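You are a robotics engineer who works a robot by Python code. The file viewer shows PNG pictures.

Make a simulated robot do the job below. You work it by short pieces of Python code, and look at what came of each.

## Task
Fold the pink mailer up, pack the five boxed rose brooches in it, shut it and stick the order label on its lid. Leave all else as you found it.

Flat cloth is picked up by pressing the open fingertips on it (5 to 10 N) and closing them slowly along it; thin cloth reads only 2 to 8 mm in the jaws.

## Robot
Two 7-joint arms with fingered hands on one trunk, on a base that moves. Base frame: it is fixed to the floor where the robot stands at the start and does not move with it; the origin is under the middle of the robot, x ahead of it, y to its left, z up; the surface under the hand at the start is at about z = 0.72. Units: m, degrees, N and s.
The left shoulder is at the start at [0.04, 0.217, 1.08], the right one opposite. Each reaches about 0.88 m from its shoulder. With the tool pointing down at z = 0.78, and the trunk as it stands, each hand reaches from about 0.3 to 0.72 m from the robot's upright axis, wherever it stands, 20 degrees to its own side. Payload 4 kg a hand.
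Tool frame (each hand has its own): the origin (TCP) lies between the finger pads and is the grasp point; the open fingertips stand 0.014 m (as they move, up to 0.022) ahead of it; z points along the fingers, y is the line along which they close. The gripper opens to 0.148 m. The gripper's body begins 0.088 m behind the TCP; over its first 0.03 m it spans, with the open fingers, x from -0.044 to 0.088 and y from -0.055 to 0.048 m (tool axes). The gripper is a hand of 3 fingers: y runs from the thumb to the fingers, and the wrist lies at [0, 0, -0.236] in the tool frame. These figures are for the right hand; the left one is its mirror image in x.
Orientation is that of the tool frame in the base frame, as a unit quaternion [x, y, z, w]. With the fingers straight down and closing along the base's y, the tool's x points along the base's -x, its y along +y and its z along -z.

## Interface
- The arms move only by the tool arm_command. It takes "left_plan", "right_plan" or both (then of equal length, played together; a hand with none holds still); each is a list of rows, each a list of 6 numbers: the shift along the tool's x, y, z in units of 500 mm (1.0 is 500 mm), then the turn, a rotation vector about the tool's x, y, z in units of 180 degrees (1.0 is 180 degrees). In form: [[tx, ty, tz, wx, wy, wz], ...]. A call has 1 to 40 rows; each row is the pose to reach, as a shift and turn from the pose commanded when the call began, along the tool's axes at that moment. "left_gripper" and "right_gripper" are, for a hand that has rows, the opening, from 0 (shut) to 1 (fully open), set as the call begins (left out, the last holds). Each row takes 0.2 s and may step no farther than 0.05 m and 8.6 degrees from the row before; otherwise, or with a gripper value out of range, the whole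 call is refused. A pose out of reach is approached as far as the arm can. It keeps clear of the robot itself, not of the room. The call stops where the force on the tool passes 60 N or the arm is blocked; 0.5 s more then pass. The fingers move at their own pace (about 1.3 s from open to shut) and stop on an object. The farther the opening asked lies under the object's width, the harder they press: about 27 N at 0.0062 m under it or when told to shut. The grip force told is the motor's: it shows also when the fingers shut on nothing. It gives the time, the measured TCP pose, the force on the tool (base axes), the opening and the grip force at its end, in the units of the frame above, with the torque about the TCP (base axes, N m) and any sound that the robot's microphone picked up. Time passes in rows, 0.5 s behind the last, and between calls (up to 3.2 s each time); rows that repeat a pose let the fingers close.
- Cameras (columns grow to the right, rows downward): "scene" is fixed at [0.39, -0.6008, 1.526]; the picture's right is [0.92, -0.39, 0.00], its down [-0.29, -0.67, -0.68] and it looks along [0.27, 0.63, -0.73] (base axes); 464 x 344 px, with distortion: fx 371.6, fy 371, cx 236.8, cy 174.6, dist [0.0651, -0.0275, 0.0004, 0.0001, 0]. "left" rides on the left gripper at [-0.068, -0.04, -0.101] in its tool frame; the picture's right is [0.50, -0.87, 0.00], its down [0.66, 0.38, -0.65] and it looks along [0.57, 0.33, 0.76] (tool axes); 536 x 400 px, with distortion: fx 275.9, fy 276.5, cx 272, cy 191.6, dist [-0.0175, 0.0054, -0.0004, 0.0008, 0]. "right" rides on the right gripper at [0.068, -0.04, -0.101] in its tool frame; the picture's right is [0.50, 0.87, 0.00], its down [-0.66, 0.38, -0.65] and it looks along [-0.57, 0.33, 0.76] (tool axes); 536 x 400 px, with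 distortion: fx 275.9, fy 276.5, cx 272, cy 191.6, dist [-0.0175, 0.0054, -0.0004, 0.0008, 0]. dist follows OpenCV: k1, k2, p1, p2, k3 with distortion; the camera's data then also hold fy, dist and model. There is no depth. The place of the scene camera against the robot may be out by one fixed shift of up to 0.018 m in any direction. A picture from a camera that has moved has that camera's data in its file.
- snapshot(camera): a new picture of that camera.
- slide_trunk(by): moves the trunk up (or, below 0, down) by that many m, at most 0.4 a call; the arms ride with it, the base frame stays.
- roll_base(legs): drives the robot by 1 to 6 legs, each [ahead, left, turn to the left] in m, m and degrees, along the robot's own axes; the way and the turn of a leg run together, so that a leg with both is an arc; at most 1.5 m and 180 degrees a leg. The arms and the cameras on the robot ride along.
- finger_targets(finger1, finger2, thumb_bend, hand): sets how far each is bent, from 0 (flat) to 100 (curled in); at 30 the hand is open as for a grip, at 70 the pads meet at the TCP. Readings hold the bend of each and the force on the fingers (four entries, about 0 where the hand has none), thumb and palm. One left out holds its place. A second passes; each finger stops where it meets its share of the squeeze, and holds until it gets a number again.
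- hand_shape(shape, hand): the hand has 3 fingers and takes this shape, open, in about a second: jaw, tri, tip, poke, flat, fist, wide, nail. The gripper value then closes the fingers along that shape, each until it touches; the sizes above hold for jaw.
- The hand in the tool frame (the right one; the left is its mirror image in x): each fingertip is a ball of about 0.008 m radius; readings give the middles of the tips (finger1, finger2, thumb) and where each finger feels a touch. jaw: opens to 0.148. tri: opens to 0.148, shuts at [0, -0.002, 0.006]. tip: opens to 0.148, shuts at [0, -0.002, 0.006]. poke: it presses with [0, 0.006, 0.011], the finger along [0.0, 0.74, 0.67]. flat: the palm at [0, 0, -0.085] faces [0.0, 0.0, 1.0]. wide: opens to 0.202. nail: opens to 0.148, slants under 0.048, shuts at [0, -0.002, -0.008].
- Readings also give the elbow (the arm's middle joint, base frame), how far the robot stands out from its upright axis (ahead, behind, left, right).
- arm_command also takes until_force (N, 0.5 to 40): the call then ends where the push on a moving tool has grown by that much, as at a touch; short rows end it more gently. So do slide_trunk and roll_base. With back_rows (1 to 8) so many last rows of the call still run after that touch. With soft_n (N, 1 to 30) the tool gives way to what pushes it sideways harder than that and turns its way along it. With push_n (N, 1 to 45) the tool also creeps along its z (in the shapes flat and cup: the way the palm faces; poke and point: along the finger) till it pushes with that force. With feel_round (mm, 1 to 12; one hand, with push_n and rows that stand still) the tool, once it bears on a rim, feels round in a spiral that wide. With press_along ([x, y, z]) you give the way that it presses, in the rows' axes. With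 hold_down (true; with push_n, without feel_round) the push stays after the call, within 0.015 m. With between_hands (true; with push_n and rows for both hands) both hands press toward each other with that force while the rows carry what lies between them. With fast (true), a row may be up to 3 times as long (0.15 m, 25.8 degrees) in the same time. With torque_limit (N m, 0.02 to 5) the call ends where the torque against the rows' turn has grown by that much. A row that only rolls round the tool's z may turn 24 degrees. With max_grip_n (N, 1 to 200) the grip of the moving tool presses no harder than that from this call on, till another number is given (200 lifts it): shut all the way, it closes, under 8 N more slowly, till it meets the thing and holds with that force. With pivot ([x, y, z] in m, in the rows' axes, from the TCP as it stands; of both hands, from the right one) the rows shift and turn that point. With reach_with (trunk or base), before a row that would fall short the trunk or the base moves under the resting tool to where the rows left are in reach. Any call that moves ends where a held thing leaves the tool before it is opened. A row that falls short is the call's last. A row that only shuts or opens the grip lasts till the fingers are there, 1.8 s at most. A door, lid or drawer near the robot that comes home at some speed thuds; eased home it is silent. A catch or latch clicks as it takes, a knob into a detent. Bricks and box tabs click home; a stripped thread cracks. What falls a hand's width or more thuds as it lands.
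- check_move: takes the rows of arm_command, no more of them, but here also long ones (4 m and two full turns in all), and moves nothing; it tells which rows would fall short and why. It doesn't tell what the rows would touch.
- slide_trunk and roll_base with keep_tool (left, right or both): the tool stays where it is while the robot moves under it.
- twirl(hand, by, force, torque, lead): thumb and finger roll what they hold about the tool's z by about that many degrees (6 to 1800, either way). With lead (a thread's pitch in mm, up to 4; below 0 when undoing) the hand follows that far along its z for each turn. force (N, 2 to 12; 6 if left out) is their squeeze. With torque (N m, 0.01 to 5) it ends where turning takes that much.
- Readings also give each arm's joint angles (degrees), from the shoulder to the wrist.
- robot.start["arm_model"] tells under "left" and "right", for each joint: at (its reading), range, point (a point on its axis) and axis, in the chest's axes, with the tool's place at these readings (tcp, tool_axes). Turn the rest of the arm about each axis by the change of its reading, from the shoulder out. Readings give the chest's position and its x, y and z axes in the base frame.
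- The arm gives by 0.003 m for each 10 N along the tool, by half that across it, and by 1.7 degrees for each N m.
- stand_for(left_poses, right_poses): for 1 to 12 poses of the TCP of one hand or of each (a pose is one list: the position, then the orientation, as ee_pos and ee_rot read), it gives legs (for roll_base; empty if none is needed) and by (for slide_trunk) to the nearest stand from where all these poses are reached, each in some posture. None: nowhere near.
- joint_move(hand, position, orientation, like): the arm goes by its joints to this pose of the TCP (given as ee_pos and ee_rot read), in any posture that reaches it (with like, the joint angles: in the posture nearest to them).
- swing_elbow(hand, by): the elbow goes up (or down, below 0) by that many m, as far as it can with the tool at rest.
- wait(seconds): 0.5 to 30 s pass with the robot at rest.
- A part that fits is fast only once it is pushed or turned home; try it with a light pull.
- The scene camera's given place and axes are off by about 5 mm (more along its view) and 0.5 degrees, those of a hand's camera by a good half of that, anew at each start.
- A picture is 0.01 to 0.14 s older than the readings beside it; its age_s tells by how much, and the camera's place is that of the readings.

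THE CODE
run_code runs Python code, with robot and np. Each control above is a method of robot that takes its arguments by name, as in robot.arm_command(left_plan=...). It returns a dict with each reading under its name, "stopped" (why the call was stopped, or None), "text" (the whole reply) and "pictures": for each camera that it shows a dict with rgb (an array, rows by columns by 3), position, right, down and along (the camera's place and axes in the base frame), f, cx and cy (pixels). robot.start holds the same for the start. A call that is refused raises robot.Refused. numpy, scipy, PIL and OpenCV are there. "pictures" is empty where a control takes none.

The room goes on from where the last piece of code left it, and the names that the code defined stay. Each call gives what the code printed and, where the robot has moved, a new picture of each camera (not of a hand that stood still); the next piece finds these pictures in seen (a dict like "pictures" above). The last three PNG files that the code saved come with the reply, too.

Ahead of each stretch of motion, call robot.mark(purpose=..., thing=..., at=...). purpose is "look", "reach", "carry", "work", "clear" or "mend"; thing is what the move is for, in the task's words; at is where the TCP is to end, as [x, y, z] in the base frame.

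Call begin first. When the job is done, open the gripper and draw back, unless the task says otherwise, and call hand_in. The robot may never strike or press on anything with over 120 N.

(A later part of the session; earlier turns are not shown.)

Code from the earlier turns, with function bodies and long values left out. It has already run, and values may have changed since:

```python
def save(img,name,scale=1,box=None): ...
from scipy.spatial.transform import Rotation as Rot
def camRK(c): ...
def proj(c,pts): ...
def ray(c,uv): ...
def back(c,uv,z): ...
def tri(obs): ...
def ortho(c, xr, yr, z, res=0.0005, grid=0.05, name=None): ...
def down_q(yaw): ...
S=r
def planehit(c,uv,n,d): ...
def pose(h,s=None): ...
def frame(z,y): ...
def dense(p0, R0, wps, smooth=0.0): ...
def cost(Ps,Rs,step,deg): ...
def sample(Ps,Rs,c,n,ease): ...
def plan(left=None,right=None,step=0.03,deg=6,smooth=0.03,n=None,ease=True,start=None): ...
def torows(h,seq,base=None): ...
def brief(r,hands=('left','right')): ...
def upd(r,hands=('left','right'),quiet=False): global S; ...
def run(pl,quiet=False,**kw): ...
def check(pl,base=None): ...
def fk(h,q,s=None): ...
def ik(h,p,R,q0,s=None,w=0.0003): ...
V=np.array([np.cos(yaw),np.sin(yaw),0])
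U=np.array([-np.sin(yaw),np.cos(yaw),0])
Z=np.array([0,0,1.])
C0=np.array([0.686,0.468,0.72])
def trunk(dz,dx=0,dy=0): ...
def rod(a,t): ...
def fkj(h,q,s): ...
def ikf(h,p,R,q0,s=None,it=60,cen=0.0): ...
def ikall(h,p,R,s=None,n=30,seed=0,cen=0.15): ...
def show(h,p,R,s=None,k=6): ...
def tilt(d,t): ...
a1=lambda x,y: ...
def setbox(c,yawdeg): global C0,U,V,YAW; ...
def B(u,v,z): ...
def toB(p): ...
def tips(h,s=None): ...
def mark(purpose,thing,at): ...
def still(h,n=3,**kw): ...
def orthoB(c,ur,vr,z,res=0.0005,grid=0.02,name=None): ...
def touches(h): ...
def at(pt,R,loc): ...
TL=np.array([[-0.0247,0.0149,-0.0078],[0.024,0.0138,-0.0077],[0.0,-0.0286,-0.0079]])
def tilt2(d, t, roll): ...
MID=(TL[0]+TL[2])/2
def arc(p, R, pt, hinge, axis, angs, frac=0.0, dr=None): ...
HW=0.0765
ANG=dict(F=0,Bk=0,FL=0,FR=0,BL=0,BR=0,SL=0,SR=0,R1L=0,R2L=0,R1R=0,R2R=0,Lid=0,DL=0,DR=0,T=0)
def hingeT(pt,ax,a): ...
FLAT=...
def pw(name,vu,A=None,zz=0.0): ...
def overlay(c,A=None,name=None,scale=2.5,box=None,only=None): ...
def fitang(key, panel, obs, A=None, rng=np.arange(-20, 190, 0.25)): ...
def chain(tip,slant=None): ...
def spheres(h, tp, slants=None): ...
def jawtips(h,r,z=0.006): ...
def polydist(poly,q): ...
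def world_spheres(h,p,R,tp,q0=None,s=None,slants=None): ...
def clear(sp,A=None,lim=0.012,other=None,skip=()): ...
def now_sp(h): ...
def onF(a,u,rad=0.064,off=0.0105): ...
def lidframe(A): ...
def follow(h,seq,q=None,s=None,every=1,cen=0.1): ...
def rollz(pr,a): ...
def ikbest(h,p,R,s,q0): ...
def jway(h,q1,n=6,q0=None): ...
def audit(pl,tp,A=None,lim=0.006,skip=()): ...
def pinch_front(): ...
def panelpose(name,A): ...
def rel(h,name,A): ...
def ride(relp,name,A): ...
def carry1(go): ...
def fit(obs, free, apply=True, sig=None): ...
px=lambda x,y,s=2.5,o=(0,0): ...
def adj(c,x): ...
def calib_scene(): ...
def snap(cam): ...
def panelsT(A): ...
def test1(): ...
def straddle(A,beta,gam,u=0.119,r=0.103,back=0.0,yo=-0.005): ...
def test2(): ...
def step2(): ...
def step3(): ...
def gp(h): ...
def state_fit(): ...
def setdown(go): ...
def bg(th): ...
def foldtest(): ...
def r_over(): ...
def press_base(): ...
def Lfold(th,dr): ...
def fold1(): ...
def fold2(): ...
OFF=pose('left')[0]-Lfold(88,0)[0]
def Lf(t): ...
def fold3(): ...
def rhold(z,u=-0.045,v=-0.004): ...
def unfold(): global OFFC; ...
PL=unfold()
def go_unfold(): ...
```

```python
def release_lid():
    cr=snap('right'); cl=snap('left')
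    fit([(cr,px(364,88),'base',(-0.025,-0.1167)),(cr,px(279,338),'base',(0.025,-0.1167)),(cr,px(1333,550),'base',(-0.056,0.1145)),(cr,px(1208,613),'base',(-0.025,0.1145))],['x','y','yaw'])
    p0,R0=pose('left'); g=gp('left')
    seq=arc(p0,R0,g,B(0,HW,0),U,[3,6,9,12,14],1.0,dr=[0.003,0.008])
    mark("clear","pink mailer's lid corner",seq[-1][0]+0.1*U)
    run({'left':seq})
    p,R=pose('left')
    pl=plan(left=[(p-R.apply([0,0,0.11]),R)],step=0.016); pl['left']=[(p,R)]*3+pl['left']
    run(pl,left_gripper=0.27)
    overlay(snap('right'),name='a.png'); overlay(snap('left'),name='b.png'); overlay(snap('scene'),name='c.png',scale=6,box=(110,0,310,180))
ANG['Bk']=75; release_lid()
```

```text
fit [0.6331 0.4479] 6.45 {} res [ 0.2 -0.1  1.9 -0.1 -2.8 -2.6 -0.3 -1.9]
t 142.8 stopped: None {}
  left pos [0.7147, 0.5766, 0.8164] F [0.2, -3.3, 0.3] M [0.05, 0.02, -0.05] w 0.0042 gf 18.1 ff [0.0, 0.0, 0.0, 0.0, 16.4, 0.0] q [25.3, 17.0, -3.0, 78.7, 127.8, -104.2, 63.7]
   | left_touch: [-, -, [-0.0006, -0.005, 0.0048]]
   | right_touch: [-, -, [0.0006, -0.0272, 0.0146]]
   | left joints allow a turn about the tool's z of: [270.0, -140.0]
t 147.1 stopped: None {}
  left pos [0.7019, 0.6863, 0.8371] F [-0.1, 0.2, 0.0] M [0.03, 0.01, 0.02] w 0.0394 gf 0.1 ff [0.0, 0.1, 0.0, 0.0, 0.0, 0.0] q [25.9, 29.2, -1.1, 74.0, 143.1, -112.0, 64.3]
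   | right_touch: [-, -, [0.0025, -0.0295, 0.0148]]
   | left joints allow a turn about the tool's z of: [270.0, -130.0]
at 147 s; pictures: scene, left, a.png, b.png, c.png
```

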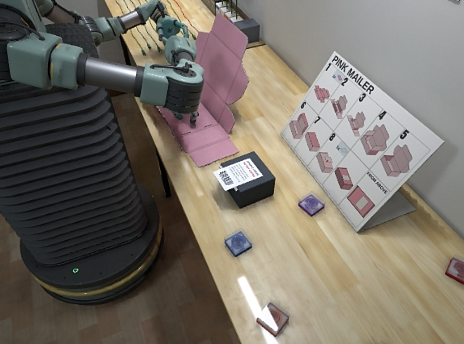

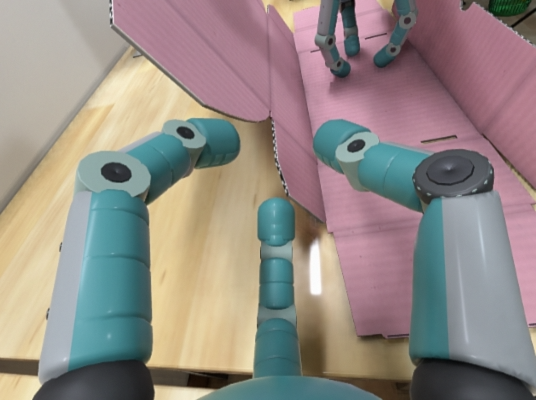

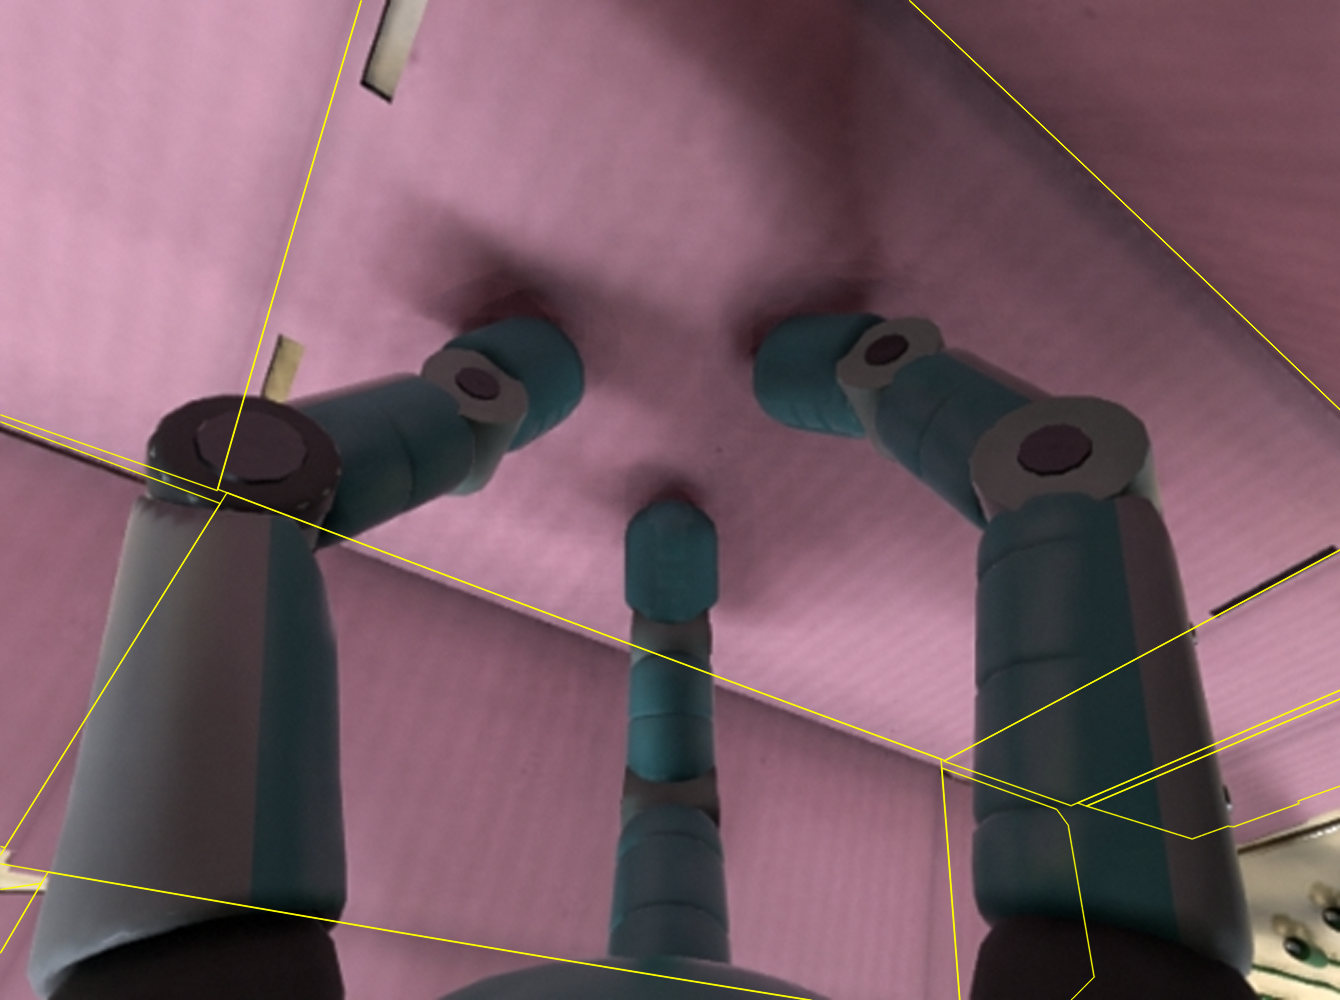

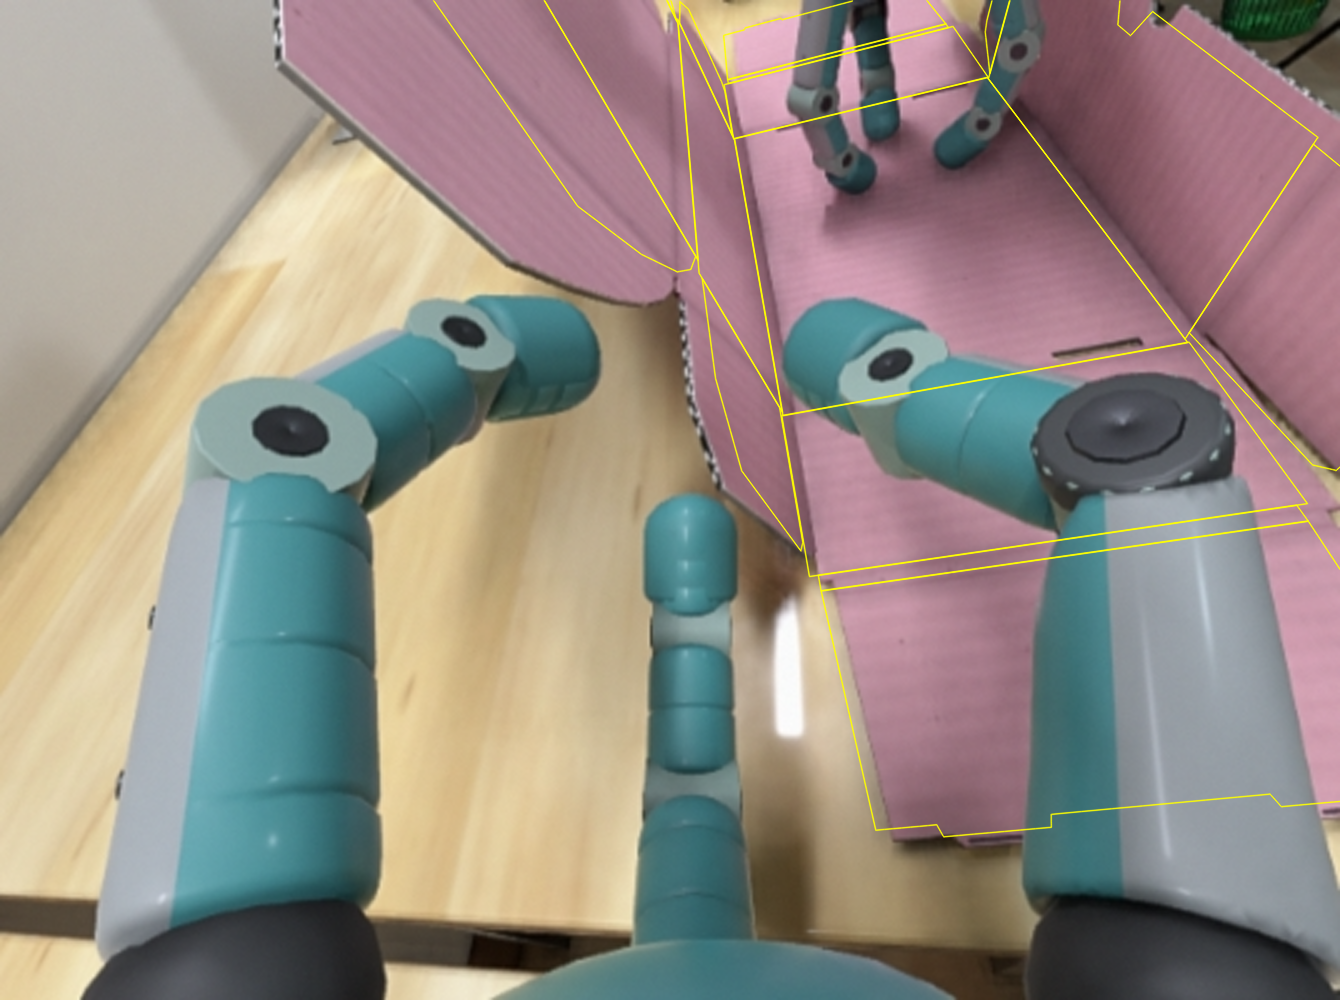

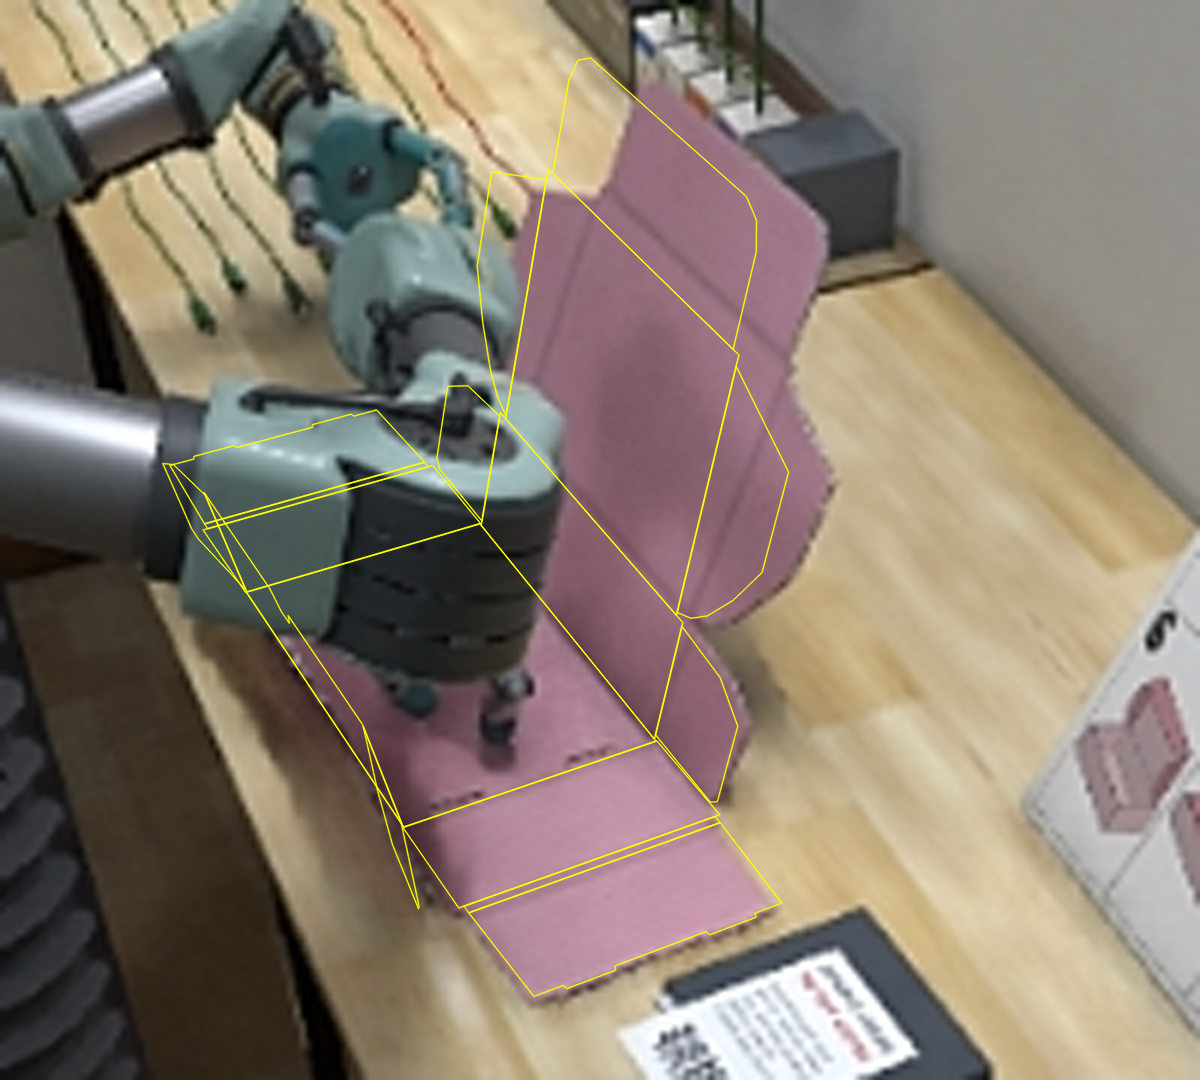

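```python
import inspect
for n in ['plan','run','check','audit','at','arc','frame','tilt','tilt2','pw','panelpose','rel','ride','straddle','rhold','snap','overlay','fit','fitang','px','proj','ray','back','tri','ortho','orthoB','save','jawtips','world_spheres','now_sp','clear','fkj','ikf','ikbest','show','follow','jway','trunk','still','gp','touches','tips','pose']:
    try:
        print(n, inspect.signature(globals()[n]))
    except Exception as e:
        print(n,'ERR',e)
print(ANG)
print(FLAT)
print(TL, MID)
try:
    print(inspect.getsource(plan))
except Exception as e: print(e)
cs=snap('scene'); cl=snap('left'); cr=snap('right')
overlay(cs,ANG,'s.png',6,(110,0,310,180))
overlay(cl,ANG,'l.png',2)
overlay(cr,ANG,'r.png',2)
```

```text
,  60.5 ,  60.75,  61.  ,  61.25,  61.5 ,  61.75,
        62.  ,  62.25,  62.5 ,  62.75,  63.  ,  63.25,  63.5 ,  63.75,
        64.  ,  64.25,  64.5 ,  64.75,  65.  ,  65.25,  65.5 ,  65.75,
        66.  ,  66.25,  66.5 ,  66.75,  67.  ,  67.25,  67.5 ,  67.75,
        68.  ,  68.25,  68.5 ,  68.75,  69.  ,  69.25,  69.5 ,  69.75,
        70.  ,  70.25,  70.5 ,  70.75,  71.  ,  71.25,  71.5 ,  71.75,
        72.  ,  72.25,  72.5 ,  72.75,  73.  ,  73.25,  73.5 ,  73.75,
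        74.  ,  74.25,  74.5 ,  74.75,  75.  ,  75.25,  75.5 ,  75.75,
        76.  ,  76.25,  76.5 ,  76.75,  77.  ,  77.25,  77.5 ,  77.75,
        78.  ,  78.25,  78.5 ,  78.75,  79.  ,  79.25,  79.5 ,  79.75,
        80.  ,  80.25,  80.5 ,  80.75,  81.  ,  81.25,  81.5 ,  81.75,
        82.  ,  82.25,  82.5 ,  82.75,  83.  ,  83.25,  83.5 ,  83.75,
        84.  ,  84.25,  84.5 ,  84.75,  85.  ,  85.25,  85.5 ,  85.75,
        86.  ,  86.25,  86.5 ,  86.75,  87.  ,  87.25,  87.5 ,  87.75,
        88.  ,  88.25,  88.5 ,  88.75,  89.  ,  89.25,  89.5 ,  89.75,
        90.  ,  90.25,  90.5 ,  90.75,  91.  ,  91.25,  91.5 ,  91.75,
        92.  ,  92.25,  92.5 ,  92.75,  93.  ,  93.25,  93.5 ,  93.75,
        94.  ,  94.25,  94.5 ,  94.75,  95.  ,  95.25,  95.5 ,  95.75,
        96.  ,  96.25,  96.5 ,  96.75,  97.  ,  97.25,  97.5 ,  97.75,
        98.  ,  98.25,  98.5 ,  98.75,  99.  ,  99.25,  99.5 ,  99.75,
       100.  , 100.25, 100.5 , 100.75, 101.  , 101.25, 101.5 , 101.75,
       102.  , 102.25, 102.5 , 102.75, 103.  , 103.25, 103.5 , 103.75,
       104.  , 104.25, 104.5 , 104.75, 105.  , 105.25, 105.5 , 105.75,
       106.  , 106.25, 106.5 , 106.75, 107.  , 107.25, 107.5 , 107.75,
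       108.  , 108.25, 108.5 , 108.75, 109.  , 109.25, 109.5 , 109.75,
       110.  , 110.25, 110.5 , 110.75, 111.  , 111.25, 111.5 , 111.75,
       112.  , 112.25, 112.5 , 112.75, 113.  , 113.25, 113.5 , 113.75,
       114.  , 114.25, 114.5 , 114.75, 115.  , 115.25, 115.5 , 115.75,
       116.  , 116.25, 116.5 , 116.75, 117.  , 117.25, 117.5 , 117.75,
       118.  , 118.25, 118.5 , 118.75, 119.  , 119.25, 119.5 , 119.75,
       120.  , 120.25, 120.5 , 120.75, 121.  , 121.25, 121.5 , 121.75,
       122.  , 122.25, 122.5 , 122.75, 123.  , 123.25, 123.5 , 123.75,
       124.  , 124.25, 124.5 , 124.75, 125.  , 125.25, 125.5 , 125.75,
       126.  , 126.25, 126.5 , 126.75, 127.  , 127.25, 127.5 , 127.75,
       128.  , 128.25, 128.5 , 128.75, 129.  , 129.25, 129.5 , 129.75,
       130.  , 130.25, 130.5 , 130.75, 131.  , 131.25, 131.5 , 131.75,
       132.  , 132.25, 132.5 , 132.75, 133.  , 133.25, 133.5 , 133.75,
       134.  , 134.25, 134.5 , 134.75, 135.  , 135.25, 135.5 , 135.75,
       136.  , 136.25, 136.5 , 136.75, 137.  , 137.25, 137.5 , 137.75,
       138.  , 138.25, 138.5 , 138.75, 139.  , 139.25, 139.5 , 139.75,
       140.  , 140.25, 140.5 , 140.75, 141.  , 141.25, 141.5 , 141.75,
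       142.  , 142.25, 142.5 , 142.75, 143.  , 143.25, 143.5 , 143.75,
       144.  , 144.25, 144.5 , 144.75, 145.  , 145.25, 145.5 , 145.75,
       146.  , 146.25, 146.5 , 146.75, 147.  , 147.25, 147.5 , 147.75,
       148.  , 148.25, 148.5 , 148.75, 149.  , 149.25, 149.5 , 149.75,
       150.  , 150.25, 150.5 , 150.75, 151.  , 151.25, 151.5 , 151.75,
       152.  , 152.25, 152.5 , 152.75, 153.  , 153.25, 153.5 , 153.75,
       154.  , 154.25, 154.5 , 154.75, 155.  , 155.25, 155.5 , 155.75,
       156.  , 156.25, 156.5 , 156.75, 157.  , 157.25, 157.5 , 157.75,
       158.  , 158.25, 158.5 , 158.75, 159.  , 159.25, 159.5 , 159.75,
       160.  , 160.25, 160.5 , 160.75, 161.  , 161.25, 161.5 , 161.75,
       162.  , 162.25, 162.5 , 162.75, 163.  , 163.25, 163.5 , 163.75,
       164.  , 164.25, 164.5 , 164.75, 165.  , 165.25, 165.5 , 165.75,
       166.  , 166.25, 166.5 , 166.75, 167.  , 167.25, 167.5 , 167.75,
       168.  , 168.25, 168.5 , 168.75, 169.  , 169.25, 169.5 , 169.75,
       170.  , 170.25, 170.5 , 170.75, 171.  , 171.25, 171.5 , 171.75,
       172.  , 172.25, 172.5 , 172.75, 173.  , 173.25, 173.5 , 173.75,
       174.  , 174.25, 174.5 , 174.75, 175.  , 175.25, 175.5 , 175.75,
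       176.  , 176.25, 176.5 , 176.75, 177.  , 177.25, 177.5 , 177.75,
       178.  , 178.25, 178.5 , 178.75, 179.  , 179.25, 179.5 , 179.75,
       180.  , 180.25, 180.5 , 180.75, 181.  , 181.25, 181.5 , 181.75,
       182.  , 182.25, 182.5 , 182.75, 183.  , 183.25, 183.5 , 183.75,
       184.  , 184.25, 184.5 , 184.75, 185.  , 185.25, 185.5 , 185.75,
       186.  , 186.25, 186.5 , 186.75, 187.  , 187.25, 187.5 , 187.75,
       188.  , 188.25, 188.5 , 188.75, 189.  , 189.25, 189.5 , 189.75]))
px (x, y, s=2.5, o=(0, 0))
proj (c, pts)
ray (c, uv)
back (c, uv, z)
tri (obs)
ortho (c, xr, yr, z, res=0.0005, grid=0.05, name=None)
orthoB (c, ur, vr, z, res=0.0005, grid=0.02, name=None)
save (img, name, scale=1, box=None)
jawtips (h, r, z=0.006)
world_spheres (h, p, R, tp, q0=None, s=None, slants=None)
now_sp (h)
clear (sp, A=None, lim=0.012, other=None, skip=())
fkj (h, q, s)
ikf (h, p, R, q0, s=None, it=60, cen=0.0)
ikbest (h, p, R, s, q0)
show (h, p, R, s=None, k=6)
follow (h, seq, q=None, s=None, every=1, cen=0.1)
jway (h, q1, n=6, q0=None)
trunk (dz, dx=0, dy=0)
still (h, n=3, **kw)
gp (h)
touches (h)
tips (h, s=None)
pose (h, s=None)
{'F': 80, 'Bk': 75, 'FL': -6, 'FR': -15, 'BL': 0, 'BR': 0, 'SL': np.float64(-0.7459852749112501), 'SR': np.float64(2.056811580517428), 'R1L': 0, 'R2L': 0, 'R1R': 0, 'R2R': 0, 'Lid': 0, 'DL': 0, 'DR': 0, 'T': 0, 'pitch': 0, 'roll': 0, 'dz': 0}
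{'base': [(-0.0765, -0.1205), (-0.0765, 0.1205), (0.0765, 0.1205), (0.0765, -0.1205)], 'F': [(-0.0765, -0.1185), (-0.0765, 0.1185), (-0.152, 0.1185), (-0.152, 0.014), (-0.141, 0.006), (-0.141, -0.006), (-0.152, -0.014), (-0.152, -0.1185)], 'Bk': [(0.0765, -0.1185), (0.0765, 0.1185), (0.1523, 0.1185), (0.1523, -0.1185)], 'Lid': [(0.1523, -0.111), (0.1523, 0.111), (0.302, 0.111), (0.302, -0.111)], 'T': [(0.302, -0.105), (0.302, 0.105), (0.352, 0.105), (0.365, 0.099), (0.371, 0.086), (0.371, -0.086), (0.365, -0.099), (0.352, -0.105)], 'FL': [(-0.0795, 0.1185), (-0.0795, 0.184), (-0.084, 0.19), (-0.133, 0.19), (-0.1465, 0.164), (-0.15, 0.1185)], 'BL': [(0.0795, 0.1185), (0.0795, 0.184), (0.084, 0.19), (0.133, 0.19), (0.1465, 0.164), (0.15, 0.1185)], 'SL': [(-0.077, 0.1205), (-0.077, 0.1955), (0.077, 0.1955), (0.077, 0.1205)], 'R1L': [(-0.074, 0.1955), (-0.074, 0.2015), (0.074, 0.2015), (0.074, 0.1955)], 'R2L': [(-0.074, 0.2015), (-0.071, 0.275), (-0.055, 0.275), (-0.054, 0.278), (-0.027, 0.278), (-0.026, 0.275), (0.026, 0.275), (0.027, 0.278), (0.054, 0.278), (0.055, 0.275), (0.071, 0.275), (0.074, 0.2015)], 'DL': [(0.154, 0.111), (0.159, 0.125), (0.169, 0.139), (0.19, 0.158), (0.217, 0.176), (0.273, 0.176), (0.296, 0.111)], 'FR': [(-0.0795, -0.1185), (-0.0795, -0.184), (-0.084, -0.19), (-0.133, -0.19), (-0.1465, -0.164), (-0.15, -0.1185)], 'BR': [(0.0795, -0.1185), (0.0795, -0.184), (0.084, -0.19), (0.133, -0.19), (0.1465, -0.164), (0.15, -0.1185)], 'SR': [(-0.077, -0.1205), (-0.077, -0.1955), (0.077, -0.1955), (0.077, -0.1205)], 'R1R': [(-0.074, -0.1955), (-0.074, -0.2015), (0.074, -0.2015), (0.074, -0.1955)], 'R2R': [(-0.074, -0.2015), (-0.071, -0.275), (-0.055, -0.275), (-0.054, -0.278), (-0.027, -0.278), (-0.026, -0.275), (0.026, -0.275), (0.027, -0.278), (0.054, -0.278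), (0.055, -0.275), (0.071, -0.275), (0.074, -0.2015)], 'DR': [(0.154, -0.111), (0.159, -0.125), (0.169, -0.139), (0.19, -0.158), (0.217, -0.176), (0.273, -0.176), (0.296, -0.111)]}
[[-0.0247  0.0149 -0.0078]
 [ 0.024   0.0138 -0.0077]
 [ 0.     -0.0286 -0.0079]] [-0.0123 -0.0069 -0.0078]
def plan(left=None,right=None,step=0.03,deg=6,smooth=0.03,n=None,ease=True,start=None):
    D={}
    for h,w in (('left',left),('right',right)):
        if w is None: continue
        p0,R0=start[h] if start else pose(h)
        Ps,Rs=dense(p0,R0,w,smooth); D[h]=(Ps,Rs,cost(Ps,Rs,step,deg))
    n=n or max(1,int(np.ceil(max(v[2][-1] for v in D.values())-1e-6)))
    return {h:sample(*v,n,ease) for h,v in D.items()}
at 147 s; pictures: s.png, l.png, r.png
```

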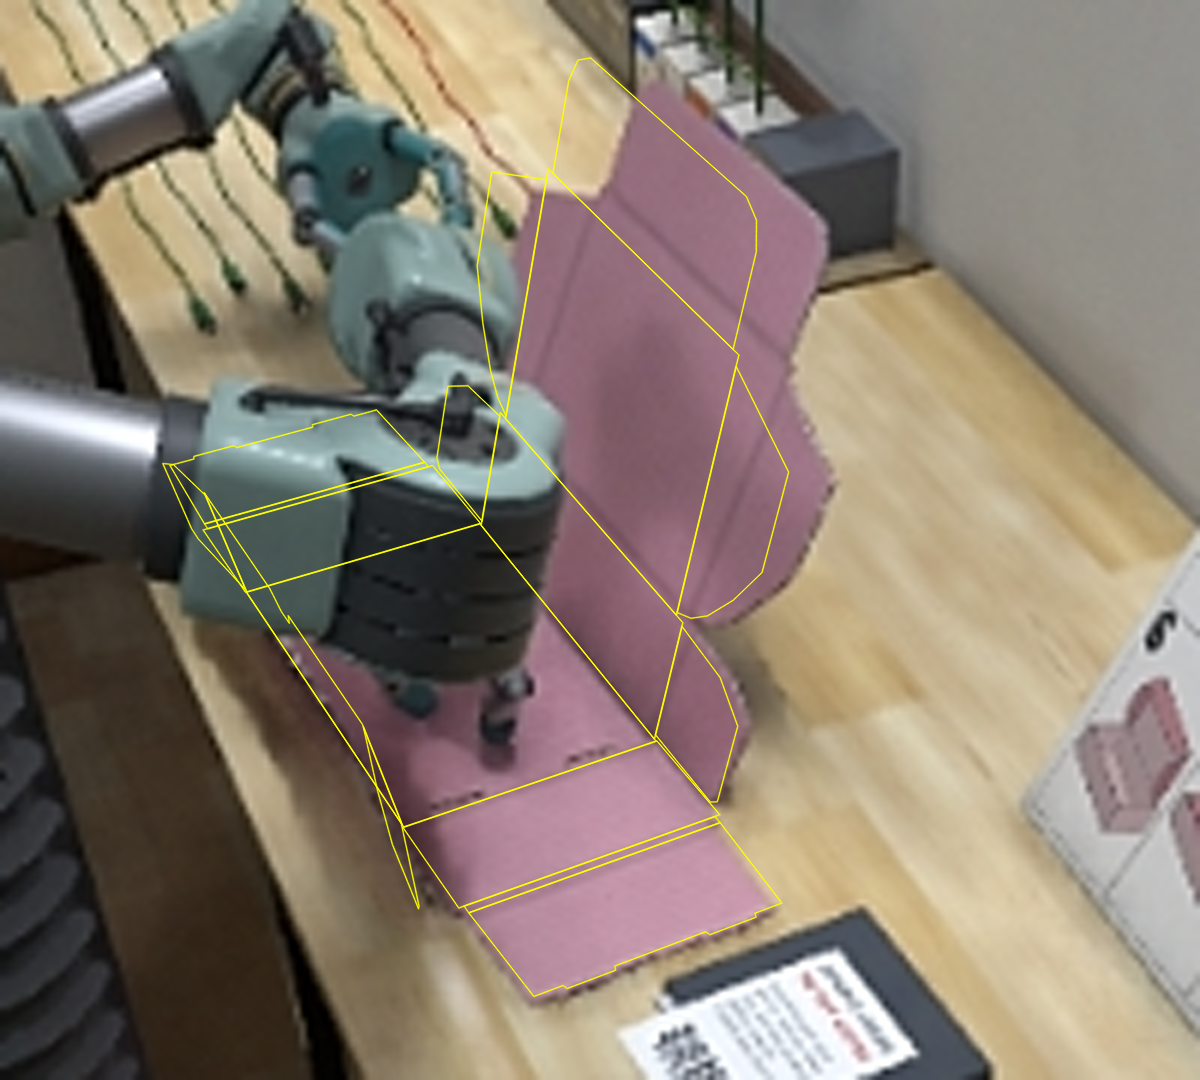

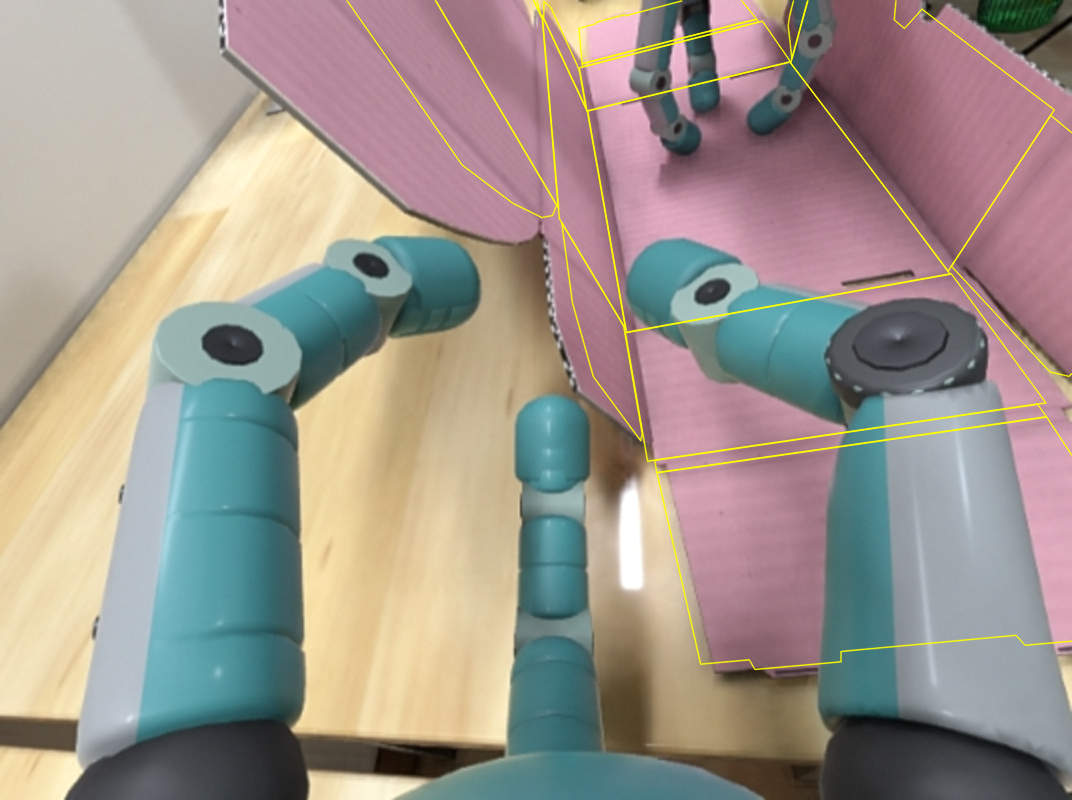

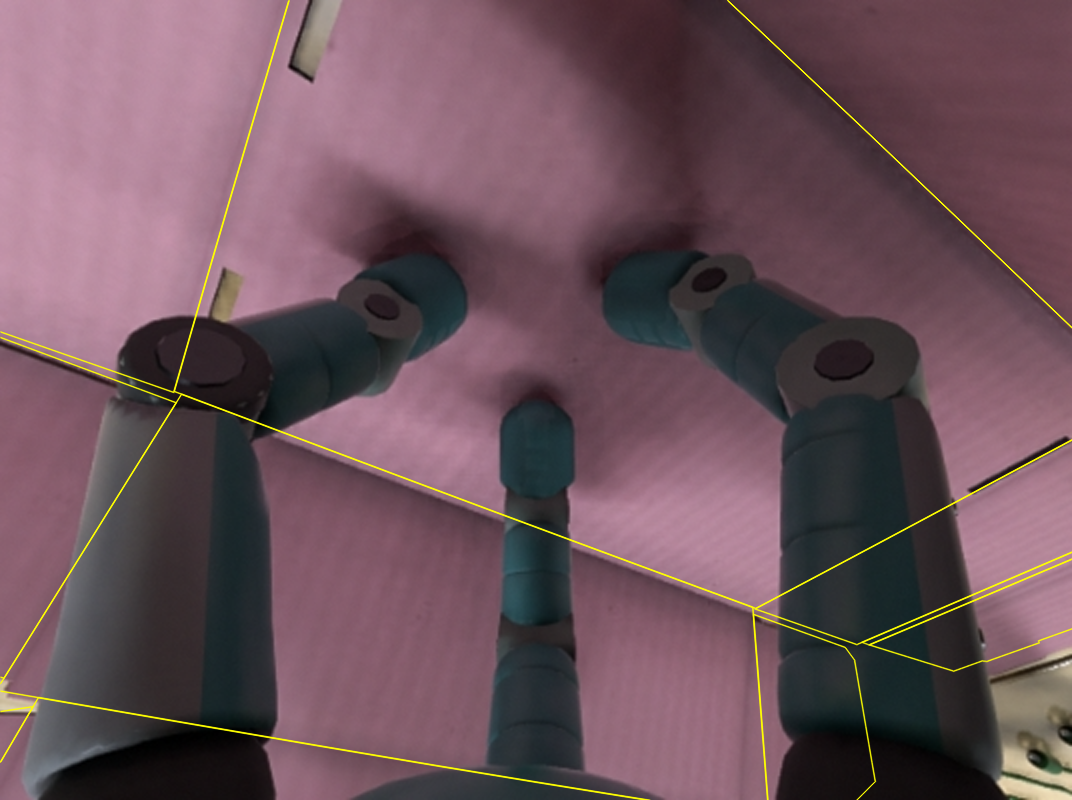

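```python
save(cs['rgb'],'s.png',6,(110,0,310,180)); save(cl['rgb'],'l.png',2); 
print({k:v for k,v in S.items() if k not in('pictures','text')})
```

```text
{'stopped': None, 't': 147.1, 'left_ee_pos': [0.7019, 0.6863, 0.8371], 'left_ee_rot': [0.421, 0.644, -0.489, 0.411], 'left_force': [-0.1, 0.2, 0.0], 'left_moment': [0.03, 0.01, 0.02], 'left_gripper_width': 0.0394, 'left_gripper_force': 0.1, 'left_shape': 'jaw', 'left_bend': [59.0, 59.0, 59.0], 'left_finger forces': [0.0, 0.1, 0.0, 0.0, 0.0, 0.0], 'left_fingertips': [[-0.0242, 0.014, 0.0063], [0.0242, 0.0138, 0.0052], [0.0003, -0.0279, 0.0057]], 'left_joint angles': [25.9, 29.2, -1.1, 74.0, 143.1, -112.0, 64.3], 'left_elbow': [0.3981, 0.8677, 0.8551], 'right_ee_pos': [0.6341, 0.4025, 0.7388], 'right_ee_rot': [-0.088, 0.996, 0.008, 0.003], 'right_force': [-2.8, -2.9, 20.0], 'right_still pressing with': 20, 'right_moment': [-0.63, -0.02, -0.07], 'right_gripper_width': 0.0372, 'right_gripper_force': 0.1, 'right_shape': 'jaw', 'right_bend': [60.0, 60.0, 60.0], 'right_finger forces': [0.0, 0.1, 0.1, 0.0, 20.6, 0.0], 'right_fingertips': [[0.0232, 0.013, 0.0065], [-0.0234, 0.0129, 0.0045], [0.0002, -0.0277, 0.0063]], 'right_touch': [None, None, [0.0025, -0.0295, 0.0148]], 'right_joint angles': [73.5, 24.6, -96.3, 103.1, 101.0, -95.7, 9.4], 'right_elbow': [0.56, 0.1344, 1.0266], "left joints allow a turn about the tool's z of": [270.0, -130.0], 'trunk travel left (down, up)': [-0.3, 0.206], 'robot x, y, heading': [0.1934, 0.4754, -0.4], 'stands out': [0.563, 0.276, 0.492, 0.402], 'chest position': [0.1931, 0.4778, 1.1293], 'chest axes': [[1.0, -0.0048, -0.0021], [0.0048, 1.0, -0.0009], [0.0021, 0.0009, 1.0]]}
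at 147 s; pictures: s.png, l.png
```

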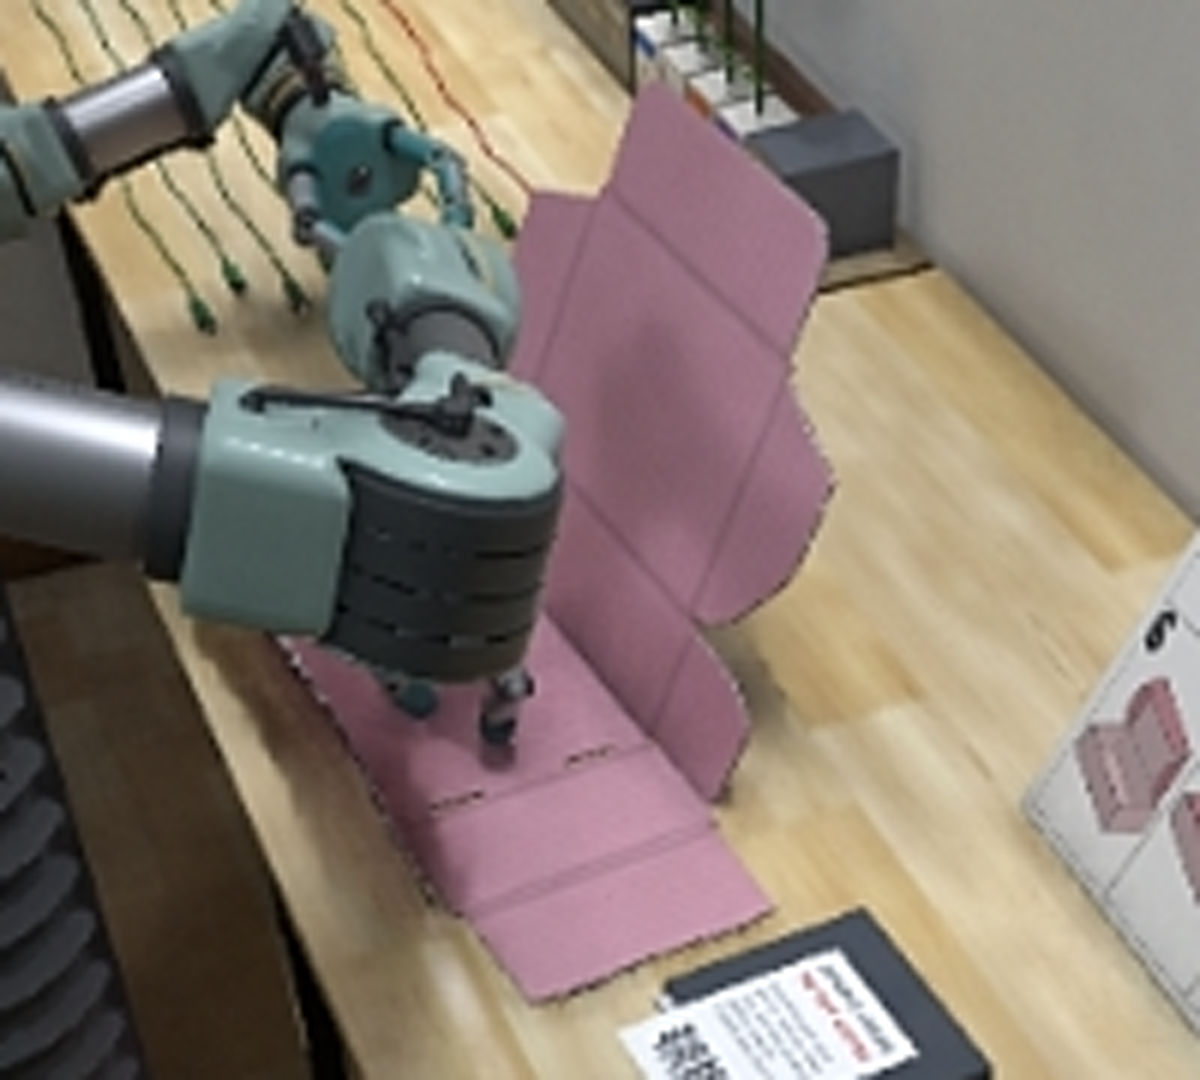

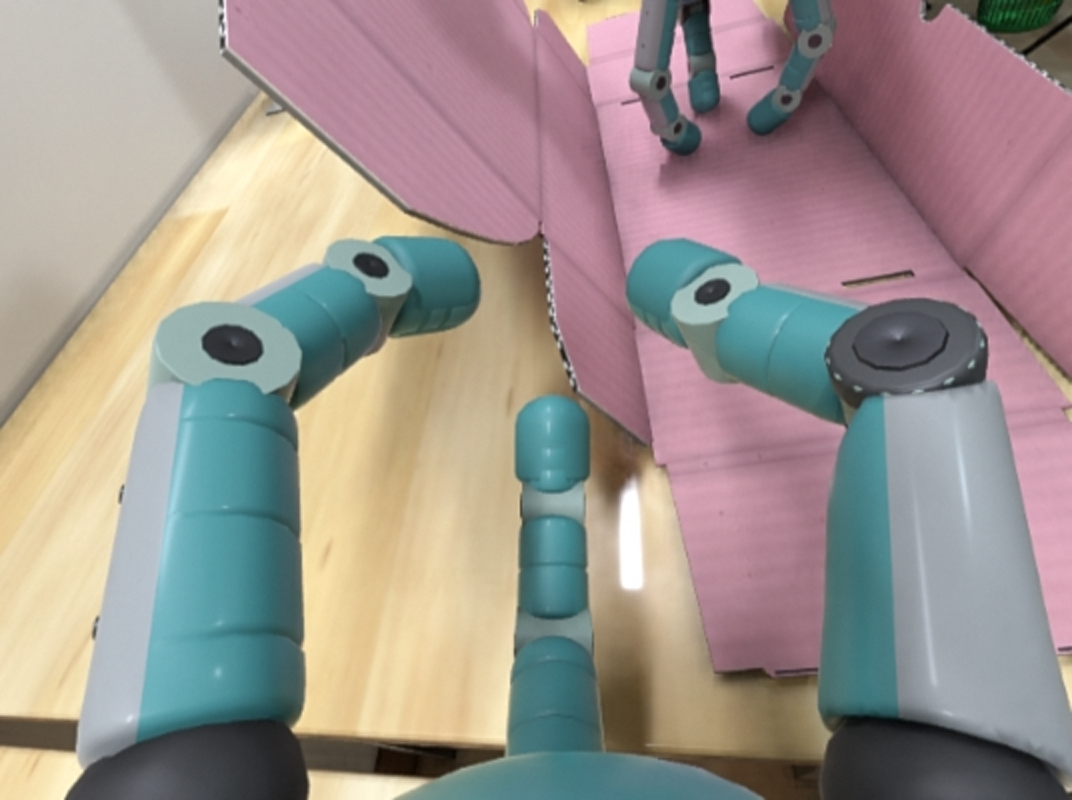

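```python
def refit1():
    s=lambda x,y:px(x,y,6,(110,0)); l=lambda x,y:px(x,y,2)
    obs=[(cs,s(783,360),'Lid',(0.302,-0.105)),(cs,s(608,192),'Lid',(0.302,0.105)),
     (cs,s(785,583),'DR',(0.217,-0.176)),(cs,s(835,487),'DR',(0.273,-0.176)),
     (cs,s(533,190),'DL',(0.273,0.176)),
     (cs,s(716,802),'BR',(0.0795,-0.184)),(cs,s(750,732),'BR',(0.133,-0.19)),
     (cs,s(532,1001),'R2R',(-0.071,-0.275)),(cs,s(775,906),'R2R',(0.071,-0.275)),
     (cs,s(660,85),'T',[(0.371,0.086),(0.371,-0.086)]),(cs,s(800,210),'T',[(0.371,0.086),(0.371,-0.086)]),
     (cs,s(600,515),'Bk',[(0.1523,0.1),(0.1523,-0.1)]),(cs,s(600,680),'base',[(0.0765,0.1),(0.0765,-0.1)]),
     (cl,l(716,671),'R2L',(0.071,0.275)),(cl,l(655,463),'SL',(0.077,0.1955)),
     (cl,l(648,446),'BL',(0.0795,0.184)),(cl,l(578,392),'BL',(0.133,0.19)),
     (cl,l(227,50),'DL',(0.273,0.176)),(cl,l(408,208),'DL',(0.217,0.176)),
     (cl,l(540,232),'Bk',(0.1523,0.1185)),(cl,l(538,10),'Bk',(0.1523,-0.1185)),
     (cl,l(945,10),'F',[(-0.152,0.1),(-0.152,-0.1)]),(cl,l(1060,90),'F',[(-0.152,0.1),(-0.152,-0.1)]),
     (cl,l(900,195),'base',[(-0.0765,0.1),(-0.0765,-0.1)]),(cl,l(612,200),'base',[(0.0765,0.1),(0.0765,-0.1)])]
    fit(obs,['x','y','yaw','Bk','Lid','F','BL','BR','DL','DR','T','SR','SL'])
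refit1()
overlay(cs,ANG,'s.png',6,(110,0,310,180)); overlay(cl,ANG,'l.png',2); overlay(cr,ANG,'r.png',2);
```

```text
fit [0.6269 0.4495] 6.2 {'Bk': 66.2, 'Lid': -2.3, 'F': 77.7, 'BL': -3.2, 'BR': -8.7, 'DL': -0.7, 'DR': -1.3, 'T': 12.1, 'SR': 1.3, 'SL': -1.2} res [ 0.4 -0.5 -0.5 -1.4  0.7 -1.3 -0.2 -1.6  0.5 -1.6 -0.7  0.2  0.6 -0.8
 -2.3 -0.1 -1.3  0.3 -0.1  0.1 -0.7 -0.7 -0.  -0.7  2.5  0.4 -1.1 -3.7
 -0.4 -0.7 -5.1 -3.1  1.3  0.9  4.  -0.4 -0.6  6.8 -0.4  0.3 -0.9 -0.2]
at 147 s; pictures: s.png, l.png, r.png
```

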